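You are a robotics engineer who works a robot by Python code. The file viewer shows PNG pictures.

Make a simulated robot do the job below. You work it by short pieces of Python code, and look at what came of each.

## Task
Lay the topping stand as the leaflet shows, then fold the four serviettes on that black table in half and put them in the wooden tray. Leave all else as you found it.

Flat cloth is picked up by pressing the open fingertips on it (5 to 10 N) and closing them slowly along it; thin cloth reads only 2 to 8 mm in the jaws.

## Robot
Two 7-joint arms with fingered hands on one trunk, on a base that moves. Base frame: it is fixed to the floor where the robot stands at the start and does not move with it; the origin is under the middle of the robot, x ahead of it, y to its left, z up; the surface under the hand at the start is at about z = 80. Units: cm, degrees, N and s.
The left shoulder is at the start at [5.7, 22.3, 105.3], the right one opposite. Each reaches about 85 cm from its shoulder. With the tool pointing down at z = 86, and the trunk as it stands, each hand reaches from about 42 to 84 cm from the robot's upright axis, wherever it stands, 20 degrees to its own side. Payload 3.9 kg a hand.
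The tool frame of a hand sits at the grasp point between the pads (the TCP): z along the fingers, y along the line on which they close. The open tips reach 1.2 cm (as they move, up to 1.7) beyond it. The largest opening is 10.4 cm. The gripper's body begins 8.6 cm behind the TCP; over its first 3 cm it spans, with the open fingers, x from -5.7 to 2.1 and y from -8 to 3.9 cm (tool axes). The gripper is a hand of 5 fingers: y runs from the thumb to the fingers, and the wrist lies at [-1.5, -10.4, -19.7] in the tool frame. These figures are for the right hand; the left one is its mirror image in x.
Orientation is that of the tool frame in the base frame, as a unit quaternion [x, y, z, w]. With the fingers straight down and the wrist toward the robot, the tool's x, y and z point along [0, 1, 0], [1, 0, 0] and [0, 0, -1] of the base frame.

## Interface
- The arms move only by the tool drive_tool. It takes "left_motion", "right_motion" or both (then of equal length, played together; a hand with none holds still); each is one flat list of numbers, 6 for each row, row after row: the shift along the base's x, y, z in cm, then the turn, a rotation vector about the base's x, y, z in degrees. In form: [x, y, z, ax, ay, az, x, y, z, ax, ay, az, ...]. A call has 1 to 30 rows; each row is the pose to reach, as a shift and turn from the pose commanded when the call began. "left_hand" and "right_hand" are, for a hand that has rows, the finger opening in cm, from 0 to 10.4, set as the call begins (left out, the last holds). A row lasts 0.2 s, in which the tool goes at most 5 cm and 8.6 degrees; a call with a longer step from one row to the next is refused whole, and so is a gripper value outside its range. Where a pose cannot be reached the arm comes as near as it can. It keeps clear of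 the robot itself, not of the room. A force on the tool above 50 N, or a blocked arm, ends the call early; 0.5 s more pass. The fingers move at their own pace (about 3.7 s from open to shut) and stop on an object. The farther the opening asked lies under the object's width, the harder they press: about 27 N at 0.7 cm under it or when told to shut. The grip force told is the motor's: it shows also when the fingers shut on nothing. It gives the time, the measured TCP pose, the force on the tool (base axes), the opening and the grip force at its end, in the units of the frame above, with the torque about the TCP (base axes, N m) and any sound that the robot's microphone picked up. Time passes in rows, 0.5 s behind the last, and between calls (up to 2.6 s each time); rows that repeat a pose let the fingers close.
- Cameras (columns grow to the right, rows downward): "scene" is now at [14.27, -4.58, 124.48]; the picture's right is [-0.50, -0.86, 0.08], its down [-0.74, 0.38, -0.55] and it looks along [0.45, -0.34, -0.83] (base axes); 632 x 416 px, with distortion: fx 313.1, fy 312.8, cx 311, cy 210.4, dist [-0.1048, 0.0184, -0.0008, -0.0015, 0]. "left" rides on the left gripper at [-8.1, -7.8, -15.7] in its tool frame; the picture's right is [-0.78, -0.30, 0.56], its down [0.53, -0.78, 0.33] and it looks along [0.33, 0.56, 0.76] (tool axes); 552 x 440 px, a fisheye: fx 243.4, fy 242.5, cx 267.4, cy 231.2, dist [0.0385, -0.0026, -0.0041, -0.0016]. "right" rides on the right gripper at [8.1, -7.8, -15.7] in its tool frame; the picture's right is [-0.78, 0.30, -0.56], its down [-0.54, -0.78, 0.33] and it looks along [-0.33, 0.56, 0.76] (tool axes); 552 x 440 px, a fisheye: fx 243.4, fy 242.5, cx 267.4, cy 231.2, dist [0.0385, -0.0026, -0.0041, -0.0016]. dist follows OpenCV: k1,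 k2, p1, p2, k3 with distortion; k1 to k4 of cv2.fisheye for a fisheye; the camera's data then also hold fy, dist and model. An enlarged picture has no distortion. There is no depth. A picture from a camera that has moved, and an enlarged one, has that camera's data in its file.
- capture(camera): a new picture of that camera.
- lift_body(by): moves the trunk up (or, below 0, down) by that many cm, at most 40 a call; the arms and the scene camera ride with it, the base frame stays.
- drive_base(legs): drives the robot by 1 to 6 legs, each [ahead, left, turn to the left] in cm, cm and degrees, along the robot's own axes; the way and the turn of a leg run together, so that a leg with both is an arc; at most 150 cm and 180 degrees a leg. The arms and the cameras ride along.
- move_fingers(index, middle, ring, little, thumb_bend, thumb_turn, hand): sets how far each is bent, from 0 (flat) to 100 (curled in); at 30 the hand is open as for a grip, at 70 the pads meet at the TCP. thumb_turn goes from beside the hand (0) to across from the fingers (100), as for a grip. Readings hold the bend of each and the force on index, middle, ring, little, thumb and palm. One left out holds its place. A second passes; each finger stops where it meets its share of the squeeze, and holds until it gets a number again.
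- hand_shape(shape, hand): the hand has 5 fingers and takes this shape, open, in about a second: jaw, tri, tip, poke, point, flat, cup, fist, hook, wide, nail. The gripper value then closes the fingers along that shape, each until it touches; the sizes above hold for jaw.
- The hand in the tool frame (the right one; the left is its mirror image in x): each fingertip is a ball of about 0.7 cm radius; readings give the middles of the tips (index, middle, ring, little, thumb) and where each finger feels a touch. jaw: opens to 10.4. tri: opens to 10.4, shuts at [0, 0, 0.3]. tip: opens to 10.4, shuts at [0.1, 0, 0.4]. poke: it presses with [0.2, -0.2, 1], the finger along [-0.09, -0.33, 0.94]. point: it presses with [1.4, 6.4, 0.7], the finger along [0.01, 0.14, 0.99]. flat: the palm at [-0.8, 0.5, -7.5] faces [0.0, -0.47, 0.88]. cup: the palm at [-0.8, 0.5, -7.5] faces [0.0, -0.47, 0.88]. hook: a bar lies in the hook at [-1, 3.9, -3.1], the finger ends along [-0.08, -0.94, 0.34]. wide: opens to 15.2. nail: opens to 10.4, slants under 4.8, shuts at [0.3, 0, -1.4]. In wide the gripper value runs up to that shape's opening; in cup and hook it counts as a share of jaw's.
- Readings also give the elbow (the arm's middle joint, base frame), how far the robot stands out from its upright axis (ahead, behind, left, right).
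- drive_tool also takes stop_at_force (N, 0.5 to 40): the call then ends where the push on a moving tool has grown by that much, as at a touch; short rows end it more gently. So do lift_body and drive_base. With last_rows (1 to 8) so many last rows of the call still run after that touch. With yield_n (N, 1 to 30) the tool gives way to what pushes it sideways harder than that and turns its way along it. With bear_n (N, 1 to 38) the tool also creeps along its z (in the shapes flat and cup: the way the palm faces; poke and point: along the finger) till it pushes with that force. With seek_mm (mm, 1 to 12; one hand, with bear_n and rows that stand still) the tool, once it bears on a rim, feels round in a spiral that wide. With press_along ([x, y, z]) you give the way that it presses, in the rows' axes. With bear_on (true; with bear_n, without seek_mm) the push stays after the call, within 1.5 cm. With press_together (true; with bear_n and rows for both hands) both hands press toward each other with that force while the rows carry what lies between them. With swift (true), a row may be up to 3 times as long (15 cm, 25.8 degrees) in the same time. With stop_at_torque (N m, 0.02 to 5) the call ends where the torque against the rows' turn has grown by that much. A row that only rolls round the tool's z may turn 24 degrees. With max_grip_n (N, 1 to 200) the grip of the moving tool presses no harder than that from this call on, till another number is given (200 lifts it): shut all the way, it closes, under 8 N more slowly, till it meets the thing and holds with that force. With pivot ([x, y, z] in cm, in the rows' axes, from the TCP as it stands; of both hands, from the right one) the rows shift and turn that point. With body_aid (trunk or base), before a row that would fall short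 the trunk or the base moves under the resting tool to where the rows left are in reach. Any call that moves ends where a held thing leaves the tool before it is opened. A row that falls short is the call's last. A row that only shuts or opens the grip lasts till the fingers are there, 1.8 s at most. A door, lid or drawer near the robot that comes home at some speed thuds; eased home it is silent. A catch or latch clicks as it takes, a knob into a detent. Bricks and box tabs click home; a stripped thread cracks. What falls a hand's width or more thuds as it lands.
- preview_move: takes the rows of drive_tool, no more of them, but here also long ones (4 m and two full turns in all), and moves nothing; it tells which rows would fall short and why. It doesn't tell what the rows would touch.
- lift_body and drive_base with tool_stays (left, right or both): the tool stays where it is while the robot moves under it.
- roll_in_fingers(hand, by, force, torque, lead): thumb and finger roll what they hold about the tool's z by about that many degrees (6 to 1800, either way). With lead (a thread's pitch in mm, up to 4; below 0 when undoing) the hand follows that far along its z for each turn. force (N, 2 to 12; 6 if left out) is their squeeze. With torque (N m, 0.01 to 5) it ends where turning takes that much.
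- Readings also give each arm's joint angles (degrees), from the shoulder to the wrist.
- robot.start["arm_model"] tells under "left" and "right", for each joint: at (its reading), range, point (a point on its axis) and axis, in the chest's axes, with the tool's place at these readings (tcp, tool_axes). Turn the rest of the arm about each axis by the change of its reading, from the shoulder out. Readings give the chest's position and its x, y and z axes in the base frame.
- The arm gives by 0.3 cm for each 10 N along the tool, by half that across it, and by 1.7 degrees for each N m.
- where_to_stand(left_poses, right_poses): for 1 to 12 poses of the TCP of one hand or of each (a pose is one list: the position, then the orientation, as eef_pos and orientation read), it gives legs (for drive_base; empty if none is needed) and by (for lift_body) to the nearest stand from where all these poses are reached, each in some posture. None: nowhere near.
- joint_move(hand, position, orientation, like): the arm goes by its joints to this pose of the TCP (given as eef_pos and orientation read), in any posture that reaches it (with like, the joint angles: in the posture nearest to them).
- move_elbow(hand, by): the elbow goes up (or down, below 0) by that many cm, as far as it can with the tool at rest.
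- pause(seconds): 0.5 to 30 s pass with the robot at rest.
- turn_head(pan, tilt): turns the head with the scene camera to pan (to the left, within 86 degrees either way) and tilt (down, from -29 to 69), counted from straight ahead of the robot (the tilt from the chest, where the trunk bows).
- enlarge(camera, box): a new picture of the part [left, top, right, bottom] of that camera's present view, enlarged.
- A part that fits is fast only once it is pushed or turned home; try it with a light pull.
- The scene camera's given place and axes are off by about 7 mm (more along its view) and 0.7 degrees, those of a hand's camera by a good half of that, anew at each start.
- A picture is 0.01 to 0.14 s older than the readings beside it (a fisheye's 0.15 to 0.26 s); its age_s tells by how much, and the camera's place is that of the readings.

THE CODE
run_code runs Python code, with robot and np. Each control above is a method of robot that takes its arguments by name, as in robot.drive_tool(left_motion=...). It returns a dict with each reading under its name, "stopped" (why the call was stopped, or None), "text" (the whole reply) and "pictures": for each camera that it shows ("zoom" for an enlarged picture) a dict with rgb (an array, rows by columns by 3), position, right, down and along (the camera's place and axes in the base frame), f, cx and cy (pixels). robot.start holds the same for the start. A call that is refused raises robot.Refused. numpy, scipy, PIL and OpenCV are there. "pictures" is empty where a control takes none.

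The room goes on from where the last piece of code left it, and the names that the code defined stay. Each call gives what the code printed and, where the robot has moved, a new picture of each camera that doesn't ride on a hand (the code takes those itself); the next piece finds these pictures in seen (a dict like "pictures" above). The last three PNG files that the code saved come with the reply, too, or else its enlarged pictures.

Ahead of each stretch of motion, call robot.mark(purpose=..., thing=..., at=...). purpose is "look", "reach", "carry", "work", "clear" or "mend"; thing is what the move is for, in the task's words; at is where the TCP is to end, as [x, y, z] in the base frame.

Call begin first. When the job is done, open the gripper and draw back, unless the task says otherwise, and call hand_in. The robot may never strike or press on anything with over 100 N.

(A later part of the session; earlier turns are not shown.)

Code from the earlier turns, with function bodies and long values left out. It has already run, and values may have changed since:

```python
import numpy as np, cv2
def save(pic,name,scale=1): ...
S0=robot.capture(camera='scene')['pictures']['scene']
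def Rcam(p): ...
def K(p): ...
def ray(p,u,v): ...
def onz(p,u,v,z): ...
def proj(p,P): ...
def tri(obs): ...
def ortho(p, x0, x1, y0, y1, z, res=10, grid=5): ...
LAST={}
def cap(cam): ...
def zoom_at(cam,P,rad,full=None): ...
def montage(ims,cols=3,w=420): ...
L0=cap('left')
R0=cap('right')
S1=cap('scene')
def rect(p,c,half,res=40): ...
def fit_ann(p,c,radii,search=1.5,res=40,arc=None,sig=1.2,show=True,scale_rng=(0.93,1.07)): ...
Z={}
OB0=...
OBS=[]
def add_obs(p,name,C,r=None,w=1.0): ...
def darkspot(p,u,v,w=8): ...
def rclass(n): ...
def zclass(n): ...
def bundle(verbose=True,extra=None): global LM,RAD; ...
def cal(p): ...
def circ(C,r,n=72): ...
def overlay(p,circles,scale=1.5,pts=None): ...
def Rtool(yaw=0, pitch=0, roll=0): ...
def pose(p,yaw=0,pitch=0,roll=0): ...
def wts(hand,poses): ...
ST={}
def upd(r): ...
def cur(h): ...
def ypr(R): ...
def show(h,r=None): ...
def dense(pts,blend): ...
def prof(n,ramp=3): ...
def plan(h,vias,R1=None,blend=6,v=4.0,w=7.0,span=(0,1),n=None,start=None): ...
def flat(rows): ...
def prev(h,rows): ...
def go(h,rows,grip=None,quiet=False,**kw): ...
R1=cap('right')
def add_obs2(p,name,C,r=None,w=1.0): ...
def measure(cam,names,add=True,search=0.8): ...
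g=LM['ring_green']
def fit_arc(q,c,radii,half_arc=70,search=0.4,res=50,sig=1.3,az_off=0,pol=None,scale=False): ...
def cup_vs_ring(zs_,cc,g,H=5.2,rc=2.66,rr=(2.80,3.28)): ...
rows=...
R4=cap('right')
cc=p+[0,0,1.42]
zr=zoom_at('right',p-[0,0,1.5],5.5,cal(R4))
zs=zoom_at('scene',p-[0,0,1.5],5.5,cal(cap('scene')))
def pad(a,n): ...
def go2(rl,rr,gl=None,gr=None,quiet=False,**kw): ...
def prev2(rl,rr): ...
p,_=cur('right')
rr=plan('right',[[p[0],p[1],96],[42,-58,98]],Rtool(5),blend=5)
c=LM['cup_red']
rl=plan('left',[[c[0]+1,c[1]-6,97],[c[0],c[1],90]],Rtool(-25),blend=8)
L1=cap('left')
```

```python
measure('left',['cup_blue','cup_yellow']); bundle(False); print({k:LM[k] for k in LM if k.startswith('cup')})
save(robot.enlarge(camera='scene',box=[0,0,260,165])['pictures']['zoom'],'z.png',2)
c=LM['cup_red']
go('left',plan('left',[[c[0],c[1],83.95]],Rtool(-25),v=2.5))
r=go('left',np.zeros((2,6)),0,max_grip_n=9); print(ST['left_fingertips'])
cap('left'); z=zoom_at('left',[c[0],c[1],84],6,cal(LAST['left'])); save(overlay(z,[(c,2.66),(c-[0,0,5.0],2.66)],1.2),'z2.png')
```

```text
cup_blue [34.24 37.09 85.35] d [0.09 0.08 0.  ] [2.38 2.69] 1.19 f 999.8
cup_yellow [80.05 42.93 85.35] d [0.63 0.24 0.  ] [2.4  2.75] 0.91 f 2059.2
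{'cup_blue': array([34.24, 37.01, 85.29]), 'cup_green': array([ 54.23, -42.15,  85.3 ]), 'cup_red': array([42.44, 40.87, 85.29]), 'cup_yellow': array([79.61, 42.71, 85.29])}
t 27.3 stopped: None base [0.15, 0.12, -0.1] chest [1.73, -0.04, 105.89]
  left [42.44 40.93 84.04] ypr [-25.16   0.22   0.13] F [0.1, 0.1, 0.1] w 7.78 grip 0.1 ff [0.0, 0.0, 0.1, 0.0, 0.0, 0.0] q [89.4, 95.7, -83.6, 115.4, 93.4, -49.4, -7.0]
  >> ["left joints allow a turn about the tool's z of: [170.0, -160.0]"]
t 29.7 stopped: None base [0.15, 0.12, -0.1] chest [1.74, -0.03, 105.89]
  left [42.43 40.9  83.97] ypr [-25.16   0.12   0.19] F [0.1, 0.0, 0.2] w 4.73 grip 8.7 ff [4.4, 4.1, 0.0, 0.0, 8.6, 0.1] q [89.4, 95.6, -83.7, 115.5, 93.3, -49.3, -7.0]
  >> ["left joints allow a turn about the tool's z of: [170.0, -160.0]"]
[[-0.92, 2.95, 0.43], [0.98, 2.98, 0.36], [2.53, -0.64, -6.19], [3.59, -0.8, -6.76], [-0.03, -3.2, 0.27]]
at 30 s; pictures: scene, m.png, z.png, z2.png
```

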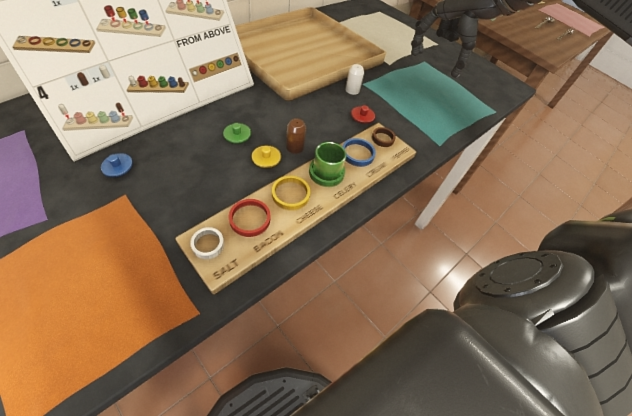

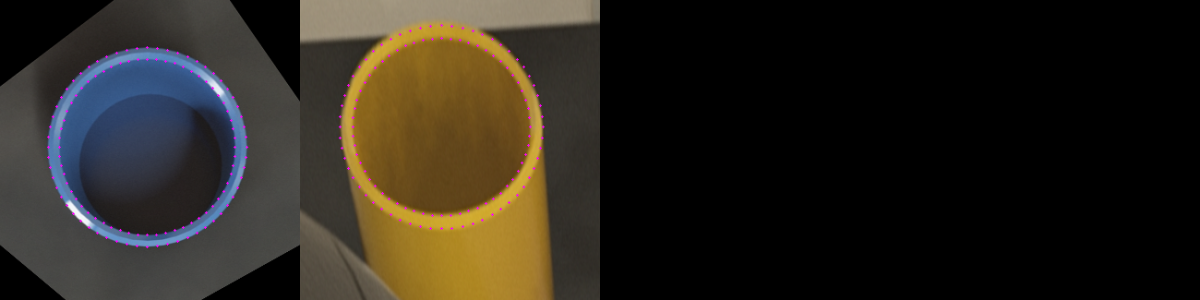

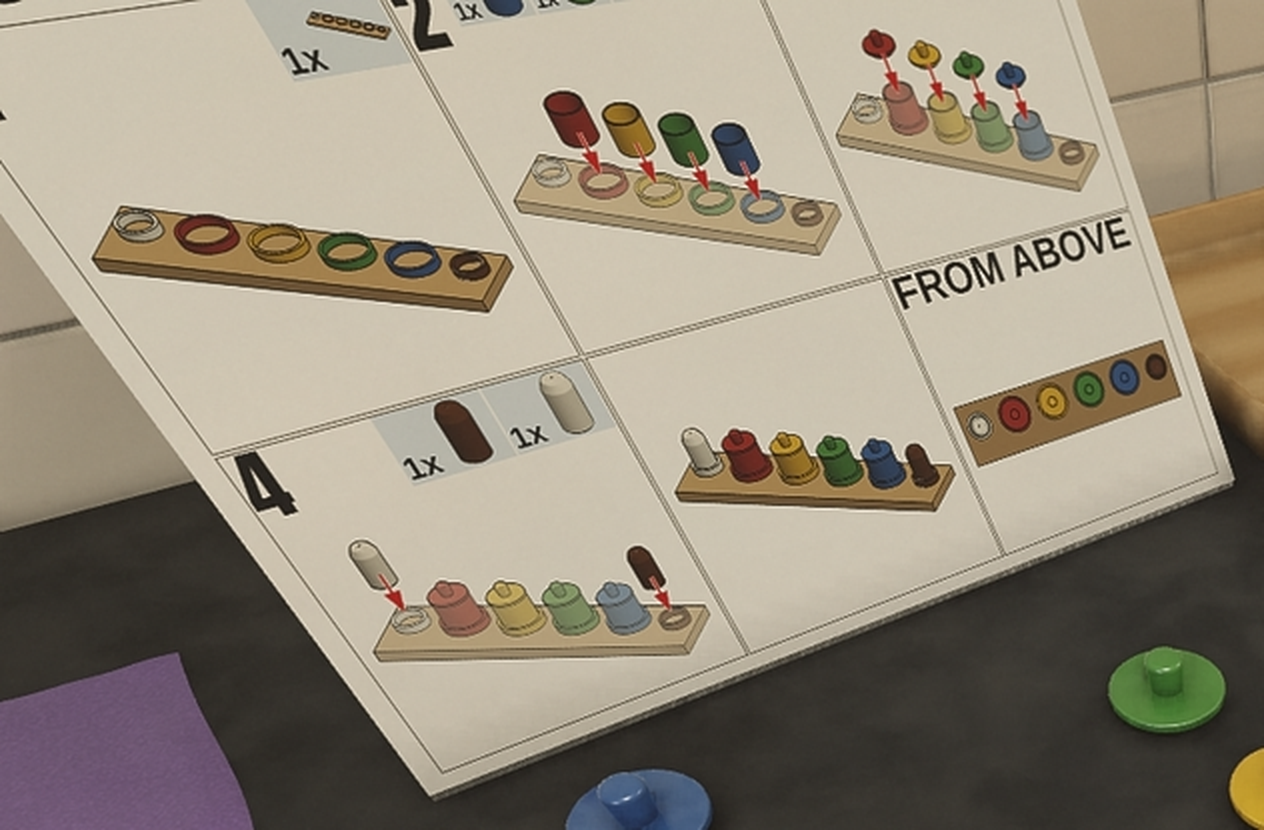

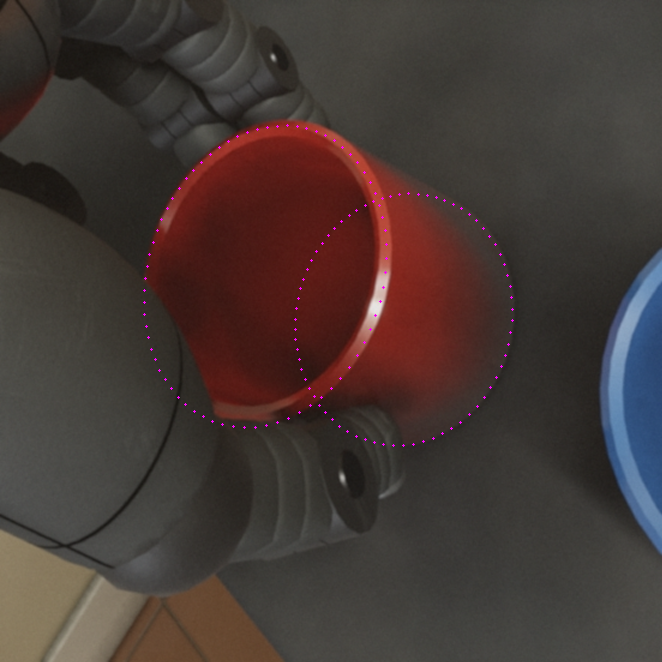

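```python
g=LM['ring_red']; p,_=cur('left')
robot.mark(purpose='carry',thing='red cup',at=[float(g[0]),float(g[1]),86.0])
rows=plan('left',[[p[0],p[1],93],[g[0]+1,g[1]+4,93],[g[0],g[1],87.9]],Rtool(-25),blend=[5,5],v=4.2); prev('left',rows)
go('left',rows)
def check_cup(h,g,dz=1.35,H=5.0,scene=True):
    p,_=cur(h); cc=p+[0,0,dz]; zz=[zoom_at(h,p-[0,0,1.8],5.5,cal(cap(h)))]
    if scene: zz.append(zoom_at('scene',p-[0,0,1.8],5.8,cal(cap('scene'))))
    ims=[]; out=[]
    for z in zz:
        q=cal(z)
        G,s1,i1,_=fit_arc(q,g,(2.80,3.28),80,search=0.35); T,s3,i3,_=fit_arc(q,cc,(2.38,2.66),100,search=0.4); B,s2,i2,_=fit_arc(q,T-[0,0,H],(2.66,),65,search=0.2)
        print(z['cam'],'ring',G,round(s1,2),'bottom',B,round(s2,2),'top',T,round(s3,2),'=> bottom-ring',(B-G)[:2],'top-ring',(T-G)[:2]); ims+=[i1,i2,i3]; out.append((G,B,T))
    save(montage(ims,3,400),'m.png'); return out
o=check_cup('left',g)
```

```text
preview left 19 every row is in reach
left fingertips at the last pose, as now bent (base frame): [[41.0, -18.5, 87.5], [41.7, -16.8, 87.5], [39.1, -13.8, 94.1], [39.5, -12.8, 94.7], [35.7, -15.0, 87.6]]
t 34.6 stopped: None base [0.15, 0.12, -0.1] chest [1.8, -0.31, 105.98]
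  left [ 38.7  -16.36  87.9 ] ypr [-25.32  -0.12  -0.19] F [0.1, 0.5, -0.6] w 4.61 grip 8.7 ff [4.4, 4.2, 0.1, 0.1, 8.6, 0.1] q [103.4, -2.4, -88.8, 107.4, 57.3, -86.2, 85.9]
  >> ["left joints allow a turn about the tool's z of: [160.0, -60.0]"]
left ring [ 38.62 -16.35  83.36] 0.7 bottom [ 38.61 -16.51  84.25] 0.98 top [ 38.62 -16.49  89.25] 0.73 => bottom-ring [-0.01 -0.16] top-ring [-0.01 -0.14]
scene ring [ 38.62 -16.35  83.36] 0.57 bottom [ 38.59 -16.4   84.25] 0.95 top [ 38.59 -16.38  89.25] 0.51 => bottom-ring [-0.03 -0.06] top-ring [-0.04 -0.04]
at 35 s; pictures: scene, m.png
```

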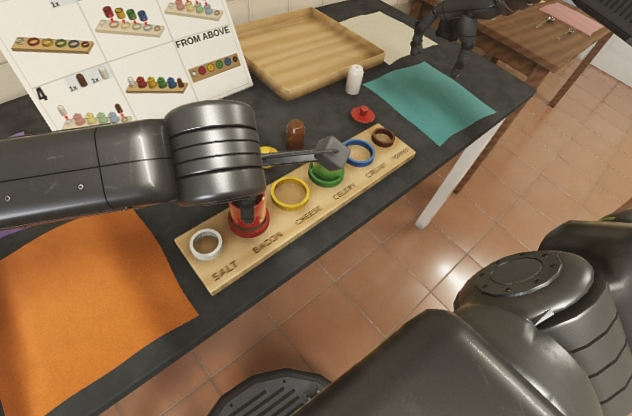

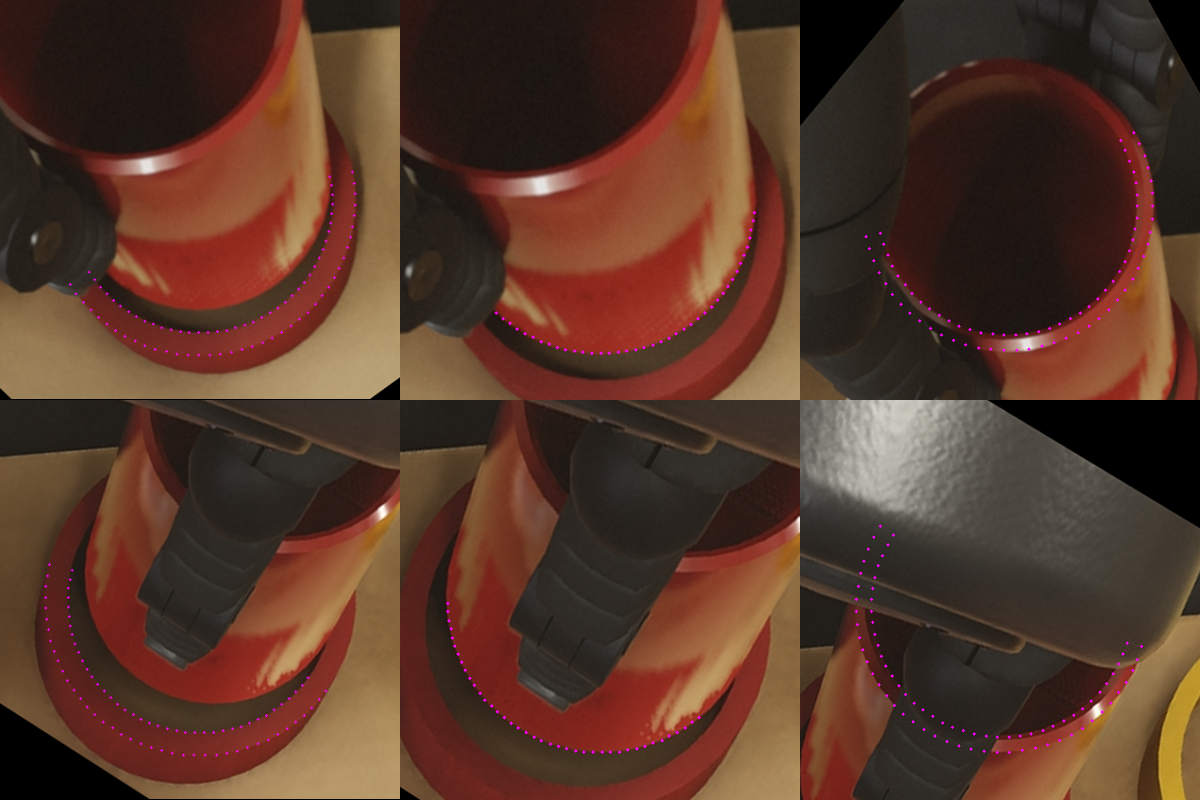

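```python
def lower(h,dx,dy,depth,f=3):
    zs_=list(np.arange(0.4,depth-0.45,0.5))+[depth-0.3,depth]
    return go(h,np.array([[dx,dy,-z,0,0,0] for z in zs_]),stop_at_force=f)
r=lower('left',-0.04,0.12,2.3)
p,_=cur('left'); z=zoom_at('left',p-[0,0,1.5],5.5,cal(cap('left'))); save(z,'z.png')
```

```text
t 36.4 stopped: stopped in row 5 (left hand): the force on the tool changed by as much as was asked; the commanded pose now lies on the row's line, as far along as the tool got base [0.15, 0.12, -0.1] chest [1.79, -0.3, 105.98]
  left [ 38.65 -16.29  85.95] ypr [-25.32  -0.12  -0.19] F [-0.1, 0.5, 0.9] w 4.61 grip 8.7 ff [4.6, 4.5, 0.0, 0.0, 9.0, 0.0] q [101.4, -2.3, -90.8, 107.7, 54.8, -85.4, 86.8]
  >> ["left joints allow a turn about the tool's z of: [160.0, -70.0]", "stopped in row 5 (left hand): the force on the tool changed by as much as was asked; the commanded pose now lies on the row's line, as far along as the tool got"]
at 36 s; pictures: scene, z.png
```

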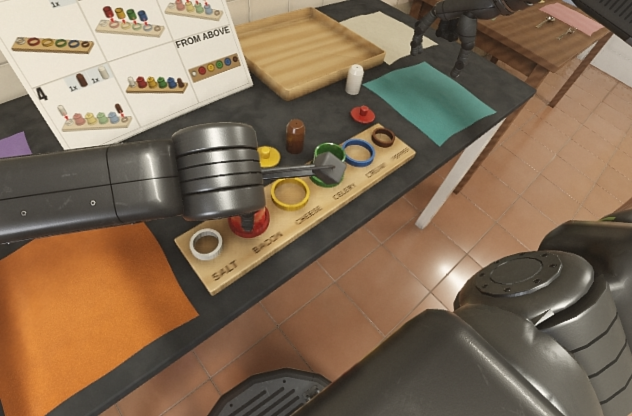

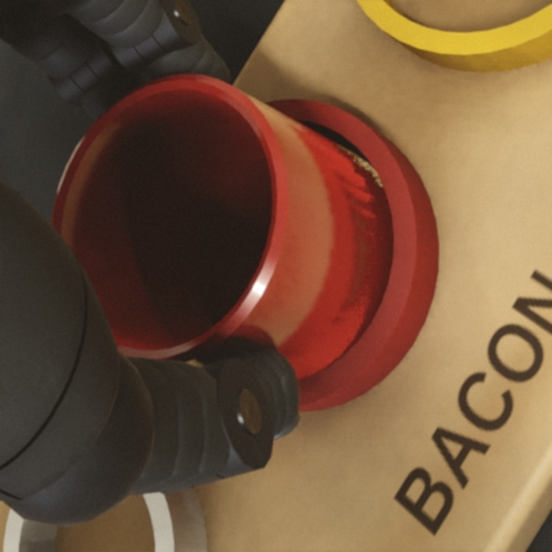

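```python
robot.mark(purpose='clear',thing='red cup',at=[38.7,-16.3,94])
go('left',np.zeros((1,6)),7.3,quiet=True)
c=LM['cup_yellow']; p,_=cur('left')
robot.mark(purpose='reach',thing='yellow cup',at=[float(c[0]),float(c[1]),84.0])
rows=plan('left',[[p[0],p[1],95],[48,12,96],[c[0]-10,c[1]-5,91]],Rtool(5),blend=[5,15],v=4.5,span=(0.1,1)); prev('left',rows)
go('left',rows,7.8)
r=upd(robot.drive_base(legs=[[10,5,0]])); show(['left','right'],r)
cap('left'); save(LAST['left'],'l.png',1.5)
o=measure('left',['cup_yellow'],add=False,search=1.2)
```

```text
preview left 19 every row is in reach
left fingertips at the last pose, as now bent (base frame): [[74.0, 37.2, 90.6], [73.8, 39.0, 90.6], [68.8, 40.1, 96.6], [68.4, 41.2, 97.3], [65.2, 37.3, 90.7]]
t 42.4 stopped: None base [0.15, 0.12, -0.1] chest [1.87, -0.08, 105.93]
  left [69.65 37.81 90.99] ypr [ 5.27 -0.16  0.01] F [0.1, 0.2, 0.0] w 7.92 grip 0.0 ff [0.0, 0.1, 0.0, 0.1, 0.0, 0.0] q [100.7, 46.3, -81.1, 62.3, 72.4, -64.7, 23.1]
  >> ["left joints allow a turn about the tool's z of: [50.0, -80.0]"]
t 44.3 stopped: None base [10.17, 5.21, 0.1] chest [11.78, 5.0, 105.93]
  left [79.49 43.01 91.1 ] ypr [5.51 0.01 0.16] F [-0.1, 0.1, 0.0] w 7.92 grip 0.0 ff [0.0, 0.1, 0.1, 0.0, 0.1, 0.1] q [100.7, 46.4, -81.2, 62.5, 72.3, -64.7, 23.3]
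  right [ 52.   -52.79  97.99] ypr [ 5.11  0.16 -0.01] F [0.3, -0.1, 0.2] w 7.31 grip 0.1 ff [0.0, 0.0, 0.0, 0.1, 0.1, 0.0] q [40.2, 109.2, -27.4, 89.5, 116.3, -58.9, -16.7]
cup_yellow [79.55 42.85 85.29] d [-0.06  0.14  0.  ] [2.42 2.74] 1.13 f 1764.1
at 44 s; pictures: scene, l.png, m.png
```

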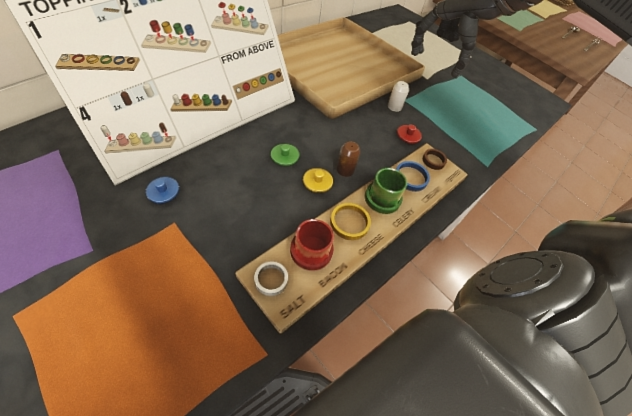

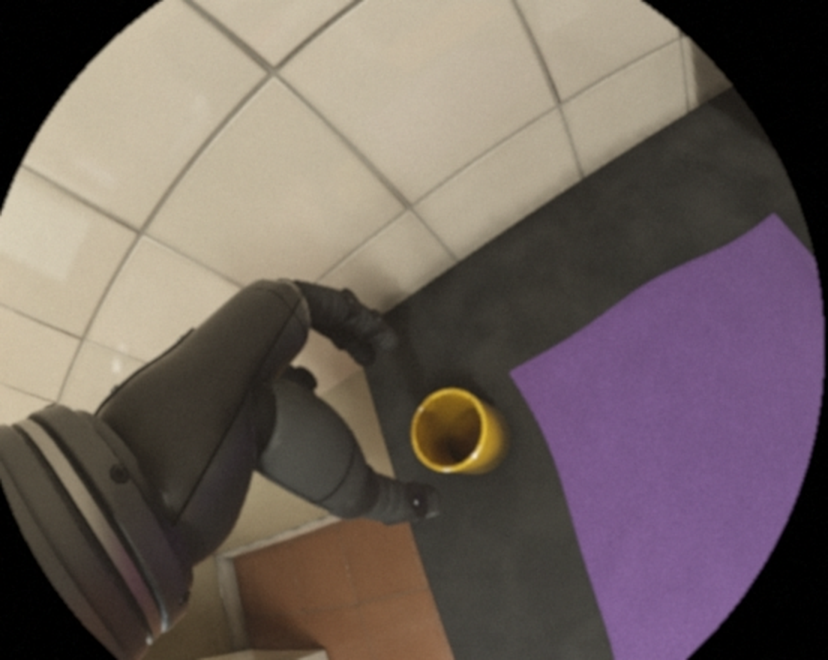

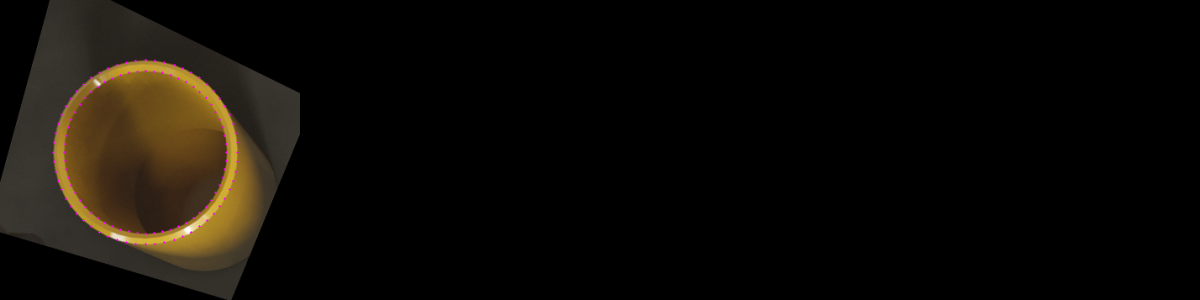

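```python
go('left',plan('left',[[79.5,42.78,84.1]],Rtool(5),v=2.5))
r=go('left',np.zeros((2,6)),0,max_grip_n=9); print(ST['left_fingertips'])
assert 4.3<ST['left_width']<5.2
g=LM['ring_yellow']; p,_=cur('left')
robot.mark(purpose='carry',thing='yellow cup',at=[float(g[0]),float(g[1]),86.0])
rows=plan('left',[[p[0],p[1],92],[58,22,94],[g[0]+10,g[1]+20,94]],Rtool(-15),blend=[5,15],v=4.2,span=(0.1,1)); prev('left',rows)
go('left',rows)
r=upd(robot.drive_base(legs=[[-10,-20,0]])); show(['left','right'],r)
go('left',plan('left',[[g[0],g[1],88.0]],Rtool(-15),v=2.5))
o=check_cup('left',g)
```

```text
t 46.0 stopped: None base [10.16, 5.21, 0.1] chest [11.84, 5.0, 105.93]
  left [79.53 42.8  84.02] ypr [ 4.94 -0.24  0.09] F [-0.1, 0.2, 0.2] w 7.92 grip 0.0 ff [0.1, 0.0, 0.0, 0.0, 0.0, 0.0] q [93.2, 46.8, -81.2, 63.5, 69.4, -57.8, 25.2]
  >> ["left joints allow a turn about the tool's z of: [50.0, -80.0]"]
t 48.4 stopped: None base [10.16, 5.21, 0.1] chest [11.84, 5.01, 105.92]
  left [79.53 42.81 84.02] ypr [ 4.94 -0.08  0.08] F [-0.2, 0.0, 0.1] w 4.63 grip 9.0 ff [4.3, 4.8, 0.0, 0.1, 9.2, 0.1] q [93.2, 46.8, -81.3, 63.5, 69.4, -57.8, 25.2]
  >> ["left joints allow a turn about the tool's z of: [50.0, -80.0]"]
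[[-0.88, 2.84, 0.41], [0.82, 2.93, 0.36], [2.53, -0.76, -6.24], [3.59, -0.67, -6.79], [0.05, -3.33, 0.35]]
preview left 19 every row is in reach
left fingertips at the last pose, as now bent (base frame): [[52.0, -6.5, 93.6], [52.4, -4.9, 93.6], [49.4, -2.3, 100.2], [49.6, -1.2, 100.8], [46.1, -4.0, 93.7]]
t 52.6 stopped: None base [10.16, 5.21, 0.1] chest [11.81, 4.8, 105.88]
  left [49.38 -4.82 94.  ] ypr [-14.7    0.34  -0.12] F [0.0, 0.1, -1.0] w 4.55 grip 8.9 ff [4.0, 4.1, 0.0, 0.0, 8.5, 0.0] q [109.7, 5.6, -82.2, 114.4, 65.5, -95.7, 92.0]
  >> ["left joints allow a turn about the tool's z of: [200.0, -100.0]"]
t 55.0 stopped: None base [0.14, -15.03, 0.1] chest [1.92, -15.19, 105.88]
  left [ 39.48 -24.99  94.02] ypr [-14.95   0.27  -0.21] F [0.1, 0.1, -1.0] w 4.55 grip 8.5 ff [4.2, 4.3, 0.0, 0.1, 8.8, 0.0] q [109.7, 5.6, -82.2, 114.3, 65.5, -95.7, 91.9]
  right [ 41.92 -72.95  97.99] ypr [ 4.94 -0.    0.  ] F [0.1, 0.5, 0.4] w 7.31 grip 0.0 ff [0.0, 0.1, 0.0, 0.0, 0.0, 0.1] q [40.0, 109.3, -27.0, 89.8, 116.2, -59.0, -16.2]
t 56.2 stopped: None base [0.13, -15.03, 0.1] chest [1.92, -15.22, 105.88]
  left [ 39.36 -24.81  87.96] ypr [-14.95   0.18  -0.14] F [0.1, 0.1, -0.9] w 4.55 grip 8.5 ff [4.1, 4.2, 0.0, 0.0, 8.8, 0.1] q [103.7, 5.8, -88.7, 116.7, 57.5, -93.1, 95.1]
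  >> ["left joints allow a turn about the tool's z of: [240.0, -90.0]"]
left ring [ 39.33 -24.89  83.36] 0.79 bottom [ 39.2  -24.88  84.31] 1.1 top [ 39.26 -24.82  89.31] 0.74 => bottom-ring [-0.14  0.  ] top-ring [-0.07  0.07]
scene ring [ 39.36 -24.81  83.36] 0.84 bottom [ 39.18 -24.78  84.31] 1.1 top [ 39.26 -24.77  89.31] 0.46 => bottom-ring [-0.18  0.03] top-ring [-0.1   0.04]
at 56 s; pictures: scene, m.png
```

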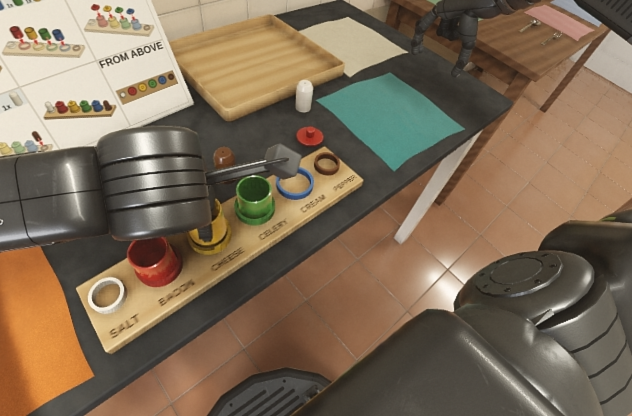

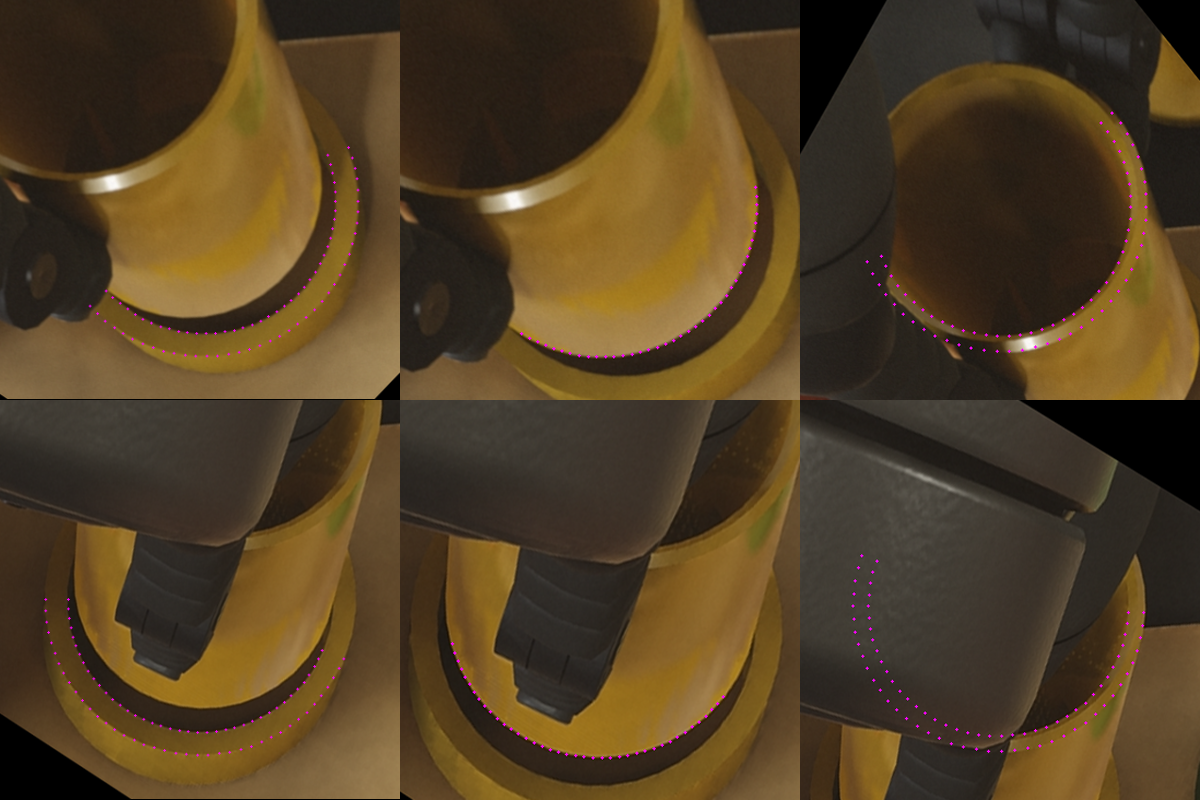

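```python
r=lower('left',0.12,-0.01,2.3)
p,_=cur('left'); z=zoom_at('left',p-[0,0,1.5],5.5,cal(cap('left'))); save(z,'z.png')
c=LM['cup_blue']
rows=plan('left',[[p[0],p[1],95],[c[0]+2,c[1]-6,95],[c[0],c[1],90]],Rtool(-20),blend=[5,8],v=4.5,span=(0.1,1)); prev('left',rows)
```

```text
t 58.0 stopped: stopped in row 5 (left hand): the force on the tool changed by as much as was asked; the commanded pose now lies on the row's line, as far along as the tool got base [0.13, -15.03, 0.1] chest [1.86, -15.22, 105.97]
  left [ 39.48 -24.85  85.96] ypr [-14.95   0.09  -0.07] F [-0.1, 0.7, 1.0] w 4.57 grip 9.1 ff [3.9, 5.0, 0.1, 0.1, 8.9, 0.0] q [102.3, 5.7, -91.6, 116.5, 55.0, -91.4, 96.2]
  >> ["left joints allow a turn about the tool's z of: [240.0, -90.0]", "stopped in row 5 (left hand): the force on the tool changed by as much as was asked; the commanded pose now lies on the row's line, as far along as the tool got"]
preview left 19 every row is in reach
left fingertips at the last pose, as now bent (base frame): [[36.6, 35.2, 89.5], [37.1, 36.8, 89.5], [34.7, 39.5, 96.5], [35.0, 40.6, 97.1], [31.0, 38.2, 89.6]]
at 58 s; pictures: scene, z.png
```

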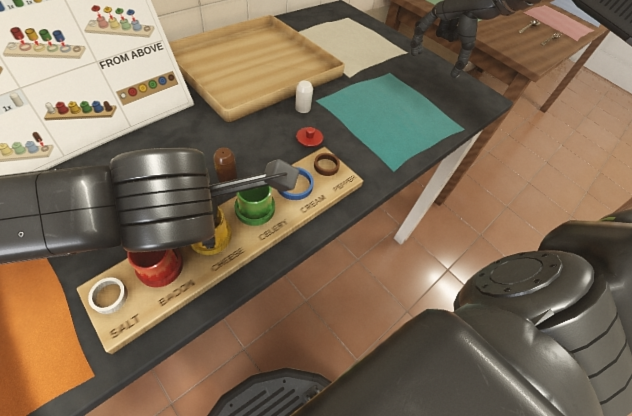

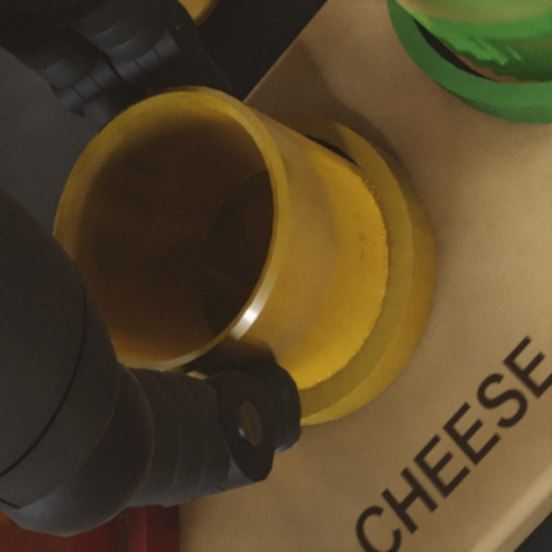

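```python
robot.mark(purpose='clear',thing='yellow cup',at=[39.5,-24.8,94])
go('left',np.zeros((1,6)),7.3,quiet=True)
c=LM['cup_blue']; p,_=cur('left')
robot.mark(purpose='reach',thing='blue cup',at=[float(c[0]),float(c[1]),84.0])
rows=plan('left',[[p[0],p[1],95],[c[0],c[1],95],[c[0],c[1],84.0]],Rtool(-10),blend=[5,6],v=4.5,span=(0.1,0.8)); prev('left',rows)
go('left',rows,8.0)
z=zoom_at('left',[c[0],c[1],84],6,cal(cap('left'))); C,s,im,_=fit_arc(cal(z),c,(2.38,2.66),100,search=0.6); print(C,s); save(im,'z.png')
p,_=cur('left'); print('off',C-p)
```

```text
preview left 21 every row is in reach
left fingertips at the last pose, as now bent (base frame): [[38.3, 35.4, 83.6], [38.7, 37.1, 83.6], [34.0, 39.6, 89.6], [34.1, 40.7, 90.2], [29.8, 37.8, 83.7]]
t 64.9 stopped: None base [0.13, -15.03, 0.1] chest [1.82, -14.96, 105.71]
  left [34.26 37.03 84.02] ypr [-9.98 -0.01  0.16] F [0.0, 0.1, 0.0] w 8.1 grip 0.1 ff [0.0, 0.1, 0.1, 0.0, 0.0, 0.0] q [98.9, 114.6, -92.1, 113.9, 97.2, -51.2, -13.6]
  >> ["left joints allow a turn about the tool's z of: [170.0, -120.0]"]
[34.38 36.86 85.29] 0.8930547542724706
off [ 0.12 -0.17  1.27]
at 65 s; pictures: scene, z.png
```

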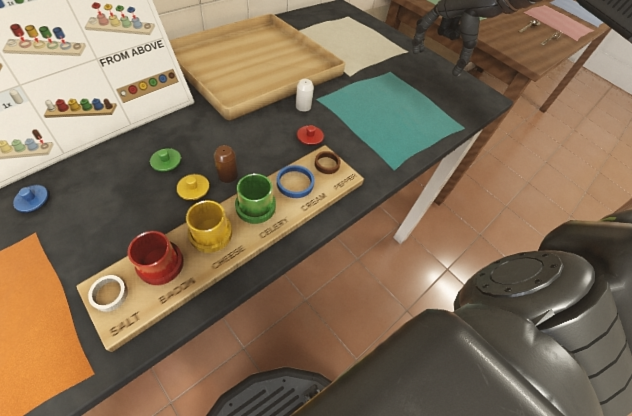

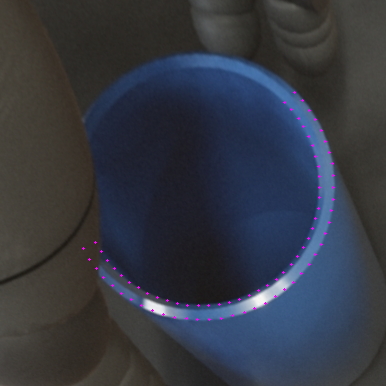

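```python
r=go('left',np.array([[0.08,-0.12,0,0,0,0]]*2),0,max_grip_n=9)
if ST['left_grasp_force']<7: r=go('left',np.zeros((2,6)),0)
print(ST['left_fingertips']); assert 4.3<ST['left_width']<5.2
g=LM['ring_blue']; p,_=cur('left')
robot.mark(purpose='carry',thing='blue cup',at=[float(g[0]),float(g[1]),86.0])
rows=plan('left',[[p[0],p[1],94],[g[0],g[1],94.5],[g[0]+0.05,g[1],88.0]],Rtool(-30),blend=[6,3],v=4.3,span=(0.1,0.9)); r=prev('left',rows)
if 'every row is in reach' in r['text']:
    go('left',rows); o=check_cup('left',g)
```

```text
t 65.7 stopped: None base [0.13, -15.03, 0.1] chest [1.81, -14.96, 105.71]
  left [34.3  36.88 83.96] ypr [-9.98 -0.01  0.16] F [0.0, 0.1, -0.1] w 6.39 grip 0.2 ff [0.0, 0.0, 0.1, 0.0, 0.0, 0.0] q [98.8, 114.5, -92.1, 114.1, 97.0, -51.1, -13.2]
  >> ["left joints allow a turn about the tool's z of: [170.0, -120.0]"]
t 66.7 stopped: None base [0.13, -15.03, 0.1] chest [1.81, -14.95, 105.71]
  left [34.3  36.9  83.95] ypr [-9.98 -0.09  0.07] F [-0.1, 0.2, 0.0] w 4.7 grip 9.1 ff [3.5, 3.6, 0.0, 0.1, 6.8, 0.0] q [98.8, 114.5, -92.1, 114.1, 97.0, -51.1, -13.2]
  >> ["left joints allow a turn about the tool's z of: [170.0, -120.0]"]
[[-0.92, 2.92, 0.37], [0.89, 2.85, 0.45], [2.51, -0.7, -5.73], [3.65, -0.84, -6.4], [0.02, -3.39, 0.24]]
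preview left 25 every row is in reach
left fingertips at the last pose, as now bent (base frame): [[43.0, -43.9, 87.6], [43.9, -42.4, 87.6], [41.5, -39.2, 93.8], [42.1, -38.1, 94.4], [38.0, -40.0, 87.7]]
t 72.9 stopped: None base [0.13, -15.03, 0.1] chest [1.88, -15.31, 105.96]
  left [ 40.95 -41.68  88.02] ypr [-30.25   0.16   0.04] F [-0.2, 0.2, -0.9] w 4.54 grip 8.9 ff [4.6, 4.4, 0.1, 0.0, 8.8, 0.0] q [105.2, -17.8, -90.4, 82.8, 59.9, -77.0, 75.2]
  >> ["left joints allow a turn about the tool's z of: [100.0, -10.0]"]
left ring [ 40.87 -41.83  83.35] 0.81 bottom [ 40.79 -41.64  84.37] 1.08 top [ 40.79 -41.62  89.37] 0.75 => bottom-ring [-0.08  0.19] top-ring [-0.08  0.21]
scene ring [ 40.84 -41.74  83.35] 0.77 bottom [ 40.77 -41.52  84.37] 1.08 top [ 40.78 -41.51  89.37] 0.65 => bottom-ring [-0.07  0.22] top-ring [-0.06  0.23]
at 73 s; pictures: scene, m.png
```

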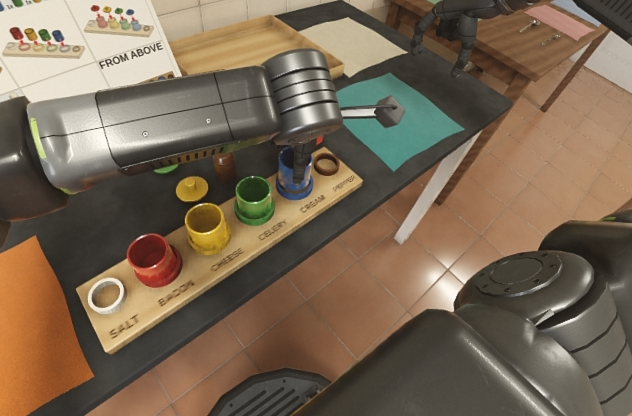

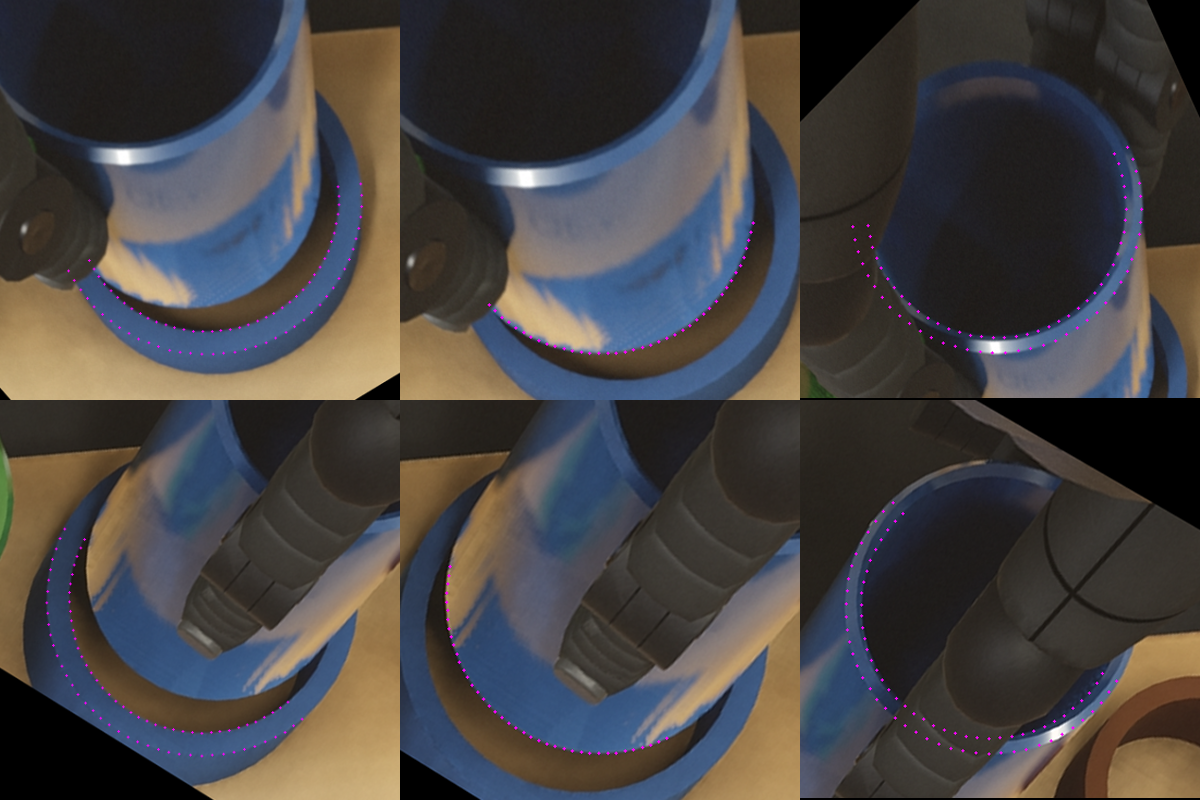

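```python
r=lower('left',0.06,-0.2,2.4)
p,_=cur('left'); z=zoom_at('left',p-[0,0,1.5],5.5,cal(cap('left'))); save(z,'z.png')
# lids: measure from the stored calibrated views
ims=[]
for n in ['lid_blue','lid_green','lid_yellow','lid_red']:
    for k in Z:
        if k[1]==n and Z[k]['f']>400:
            ims.append(ortho(cal(Z[k]),OB0[n][0]-4,OB0[n][0]+4,OB0[n][1]-4,OB0[n][1]+4,81.2,res=40,grid=1)); print(len(ims),k)
save(montage(ims,4,320),'m.png')
```

```text
t 74.9 stopped: stopped in row 6 (left hand): the force on the tool changed by as much as was asked; the commanded pose now lies on the row's line, as far along as the tool got base [0.14, -15.03, 0.1] chest [1.88, -15.32, 105.95]
  left [ 40.99 -41.87  85.97] ypr [-30.25   0.1   -0.06] F [0.5, 0.1, 0.0] w 4.54 grip 8.9 ff [4.5, 4.6, 0.0, 0.1, 8.5, 0.0] q [103.0, -18.2, -92.2, 82.5, 57.9, -75.8, 76.0]
  >> ["left joints allow a turn about the tool's z of: [100.0, -10.0]", "stopped in row 6 (left hand): the force on the tool changed by as much as was asked; the commanded pose now lies on the row's line, as far along as the tool got"]
1 ('S1', 'lid_blue')
2 ('L0', 'lid_blue')
3 ('R0', 'lid_blue')
4 ('S2', 'lid_blue')
5 ('L0', 'lid_green')
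6 ('R0', 'lid_green')
7 ('S2', 'lid_green')
8 ('L0', 'lid_yellow')
9 ('R0', 'lid_yellow')
10 ('S2', 'lid_yellow')
11 ('R0', 'lid_red')
12 ('S2', 'lid_red')
at 75 s; pictures: scene, z.png, m.png
```

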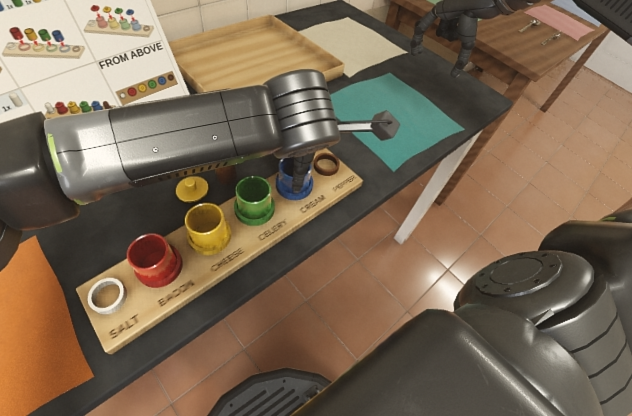

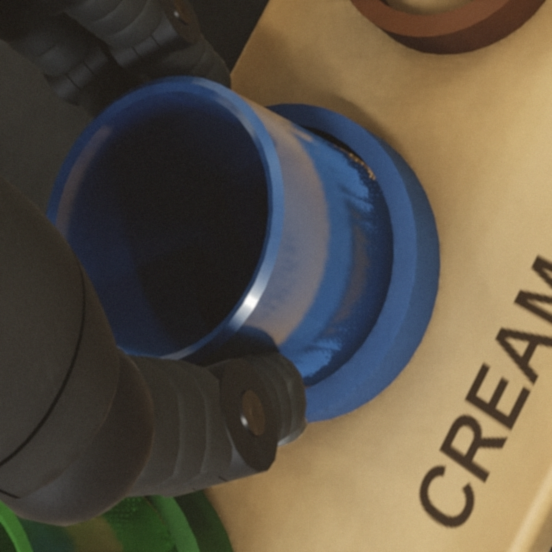

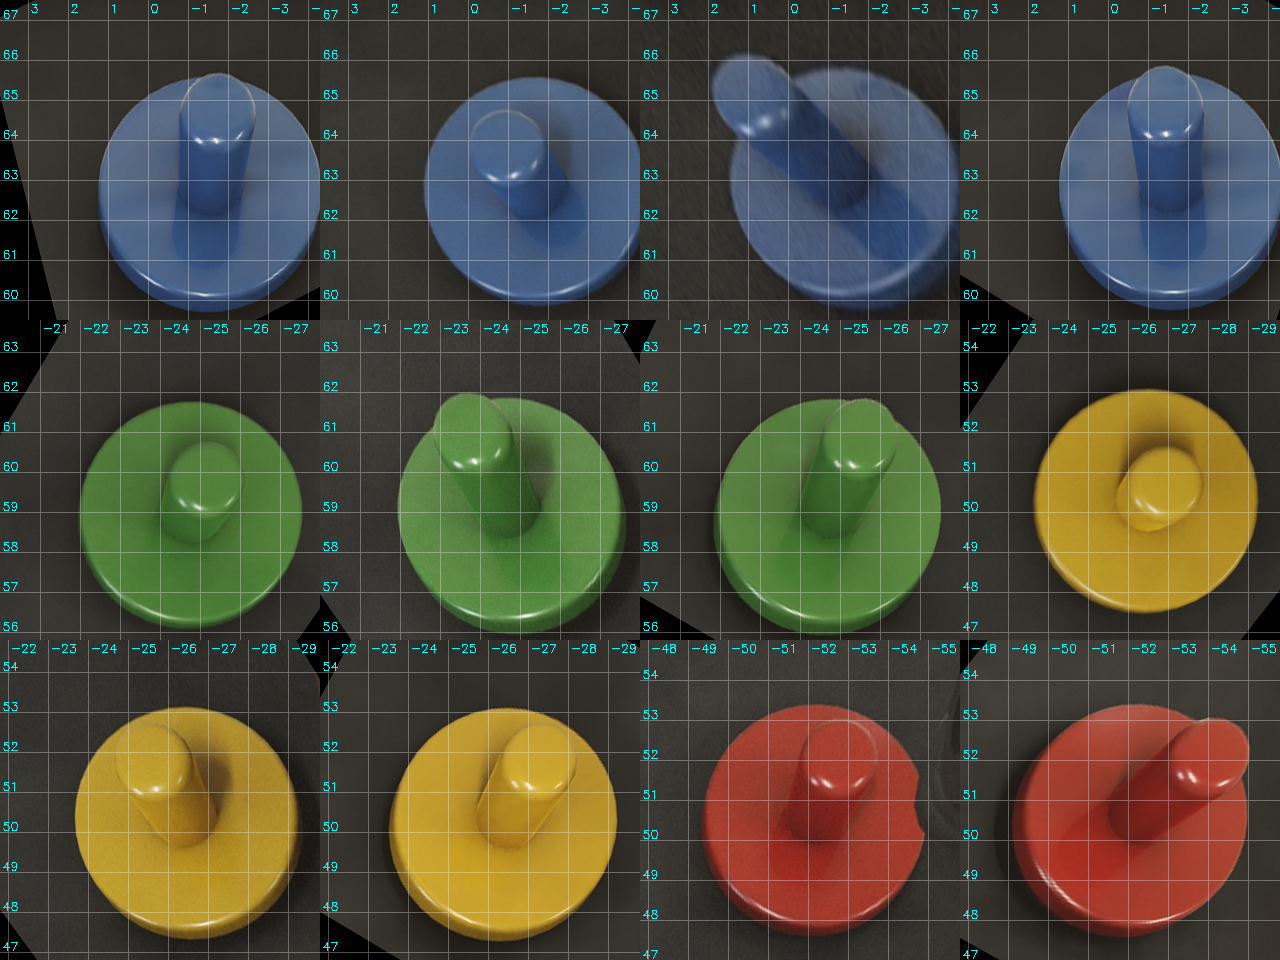

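```python
LID={}
guess={'lid_blue':(62.75,-1.6),'lid_green':(58.97,-24.75),'lid_yellow':(50.28,-26.4),'lid_red':(50.58,-52.15)}
for n in guess:
    ob=[]
    for k in Z:
        if k[1]==n and Z[k]['f']>400:
            q=cal(Z[k]); C,s,im,_=fit_arc(q,guess[n]+(81.2,),(2.78,),80,search=0.3,az_off=180); ob.append((q,*proj(q,C)[0]))
    LID[n]=tri(ob)[0]; print(n,tri(ob))
print('leaflet top right',tri([(cal(L0),*(np.array([0,0])+proj(L0,[0,0,0])[0]*0+[312,-6]))]*1+[(cal(R1),757/2,41/2)]))
print('leaflet FROM corner',tri([(cal(L0),622/2,203/2),(cal(R1),447/2,57/2),(cal(R0),428/2,36/2),(cal(S0),421/2,72/2)]))
robot.mark(purpose='clear',thing='blue cup',at=[41,-41.9,93])
go('left',np.zeros((1,6)),7.3,quiet=True)
c=LID['lid_yellow']; p,_=cur('left')
robot.mark(purpose='reach',thing='yellow lid',at=[float(c[0]),float(c[1]),82.65])
rows=plan('left',[[p[0],p[1],93],[c[0],c[1],93],[c[0],c[1],86]],Rtool(-15),blend=[3,4],v=3.5,span=(0.2,0.9)); r=prev('left',rows)
```

```text
lid_blue (array([62.78, -1.58, 81.31]), [0.07, 0.11, 0.08, 0.02])
lid_green (array([ 58.98, -24.73,  81.28]), [0.03, 0.02, 0.03])
lid_yellow (array([ 50.3 , -26.45,  81.22]), [0.02, 0.02, 0.02])
lid_red (array([ 50.58, -52.14,  81.25]), [0.01, 0.01])
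leaflet top right (array([ 86.38, -34.72, 106.  ]), [0.52, 0.52])
leaflet FROM corner (array([ 77.13, -21.49,  92.97]), [0.15, 0.16, 0.15, 0.28])
preview left 12 every row is in reach
left fingertips at the last pose, as now bent (base frame): [[54.3, -28.5, 85.6], [54.8, -26.7, 85.6], [50.2, -23.9, 91.6], [50.4, -22.7, 92.3], [45.9, -25.3, 85.7]]
at 77 s; pictures: scene
```

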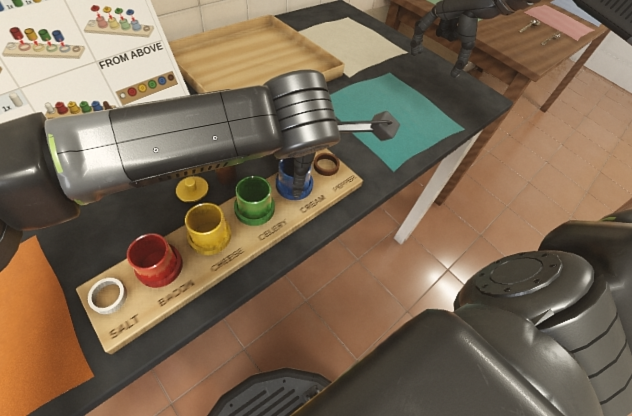

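```python
rows=plan('left',[[p[0],p[1],93],[c[0],c[1],93],[c[0],c[1],87]],Rtool(-15),blend=[3,4],v=3.5,span=(0.2,0.9))
go('left',rows)
def see_lid(h,c):
    z=zoom_at(h,c,4.5,cal(cap(h))); q=cal(z); C,s,im,k=fit_arc(q,c,(2.78,),110,search=0.4,az_off=180,scale=True); print('lid seen',C,'d',C-c,round(s,2),'scale',k); save(im,'z.png'); return C
C=see_lid('left',c)
```

```text
t 79.4 stopped: None base [0.13, -15.03, 0.1] chest [1.9, -15.23, 105.99]
  left [ 50.28 -26.45  87.03] ypr [-14.7   -0.16  -0.02] F [-0.1, 0.0, -0.1] w 7.61 grip 0.1 ff [0.1, 0.0, 0.1, 0.0, 0.0, 0.0] q [104.5, 4.9, -92.9, 95.0, 58.7, -78.7, 79.8]
  >> ["left joints allow a turn about the tool's z of: [140.0, -80.0]"]
lid seen [ 50.23 -26.64  81.22] d [-0.07 -0.19  0.  ] 1.1 scale 0.98
at 79 s; pictures: scene, z.png
```

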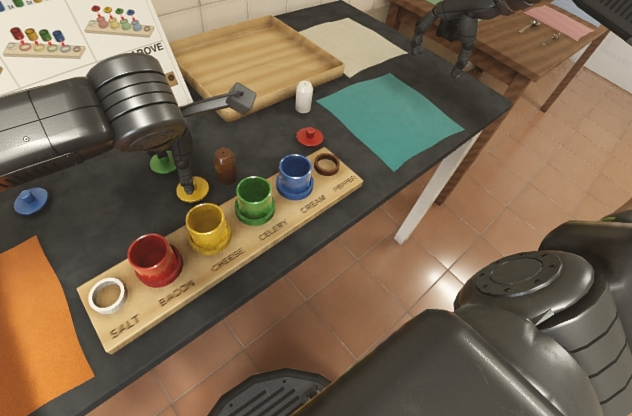

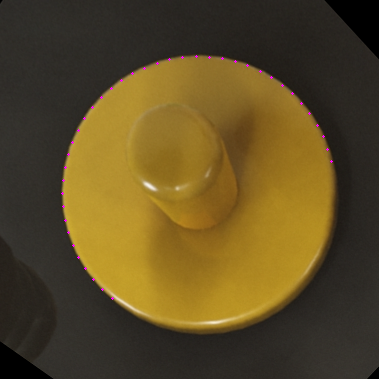

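```python
rows=plan('left',[[50.26,-26.56,82.7]],Rtool(-15),n=6)
go('left',rows,3.4)
r=go('left',np.zeros((1,6)),0,max_grip_n=8); print(ST['left_fingertips'])
z=zoom_at('left',c+[0,0,1],4.5,cal(cap('left'))); save(z,'z.png',1.3)
```

```text
t 81.1 stopped: None base [0.13, -15.03, 0.1] chest [1.89, -15.23, 105.99]
  left [ 50.26 -26.56  82.69] ypr [-15.21   0.18  -0.14] F [-0.2, 0.0, -0.2] w 3.44 grip 0.0 ff [0.0, 0.0, 0.0, 0.0, 0.0, 0.0] q [100.0, 4.8, -95.9, 95.0, 53.2, -76.2, 81.7]
  >> ["left joints allow a turn about the tool's z of: [140.0, -80.0]"]
t 82.9 stopped: None base [0.13, -15.03, 0.1] chest [1.89, -15.23, 105.99]
  left [ 50.26 -26.55  82.7 ] ypr [-15.21   0.18  -0.14] F [-0.4, 0.0, -0.1] w 1.12 grip 5.4 ff [2.3, 2.7, 0.0, 0.0, 5.3, 0.0] q [100.1, 4.8, -95.9, 95.1, 53.2, -76.2, 81.7]
  >> ["left joints allow a turn about the tool's z of: [140.0, -80.0]"]
[[-0.88, 1.06, 0.4], [0.94, 1.28, 0.36], [2.54, -0.7, -6.01], [3.62, -0.82, -6.61], [-0.04, -1.37, 0.31]]
at 83 s; pictures: scene, z.png
```

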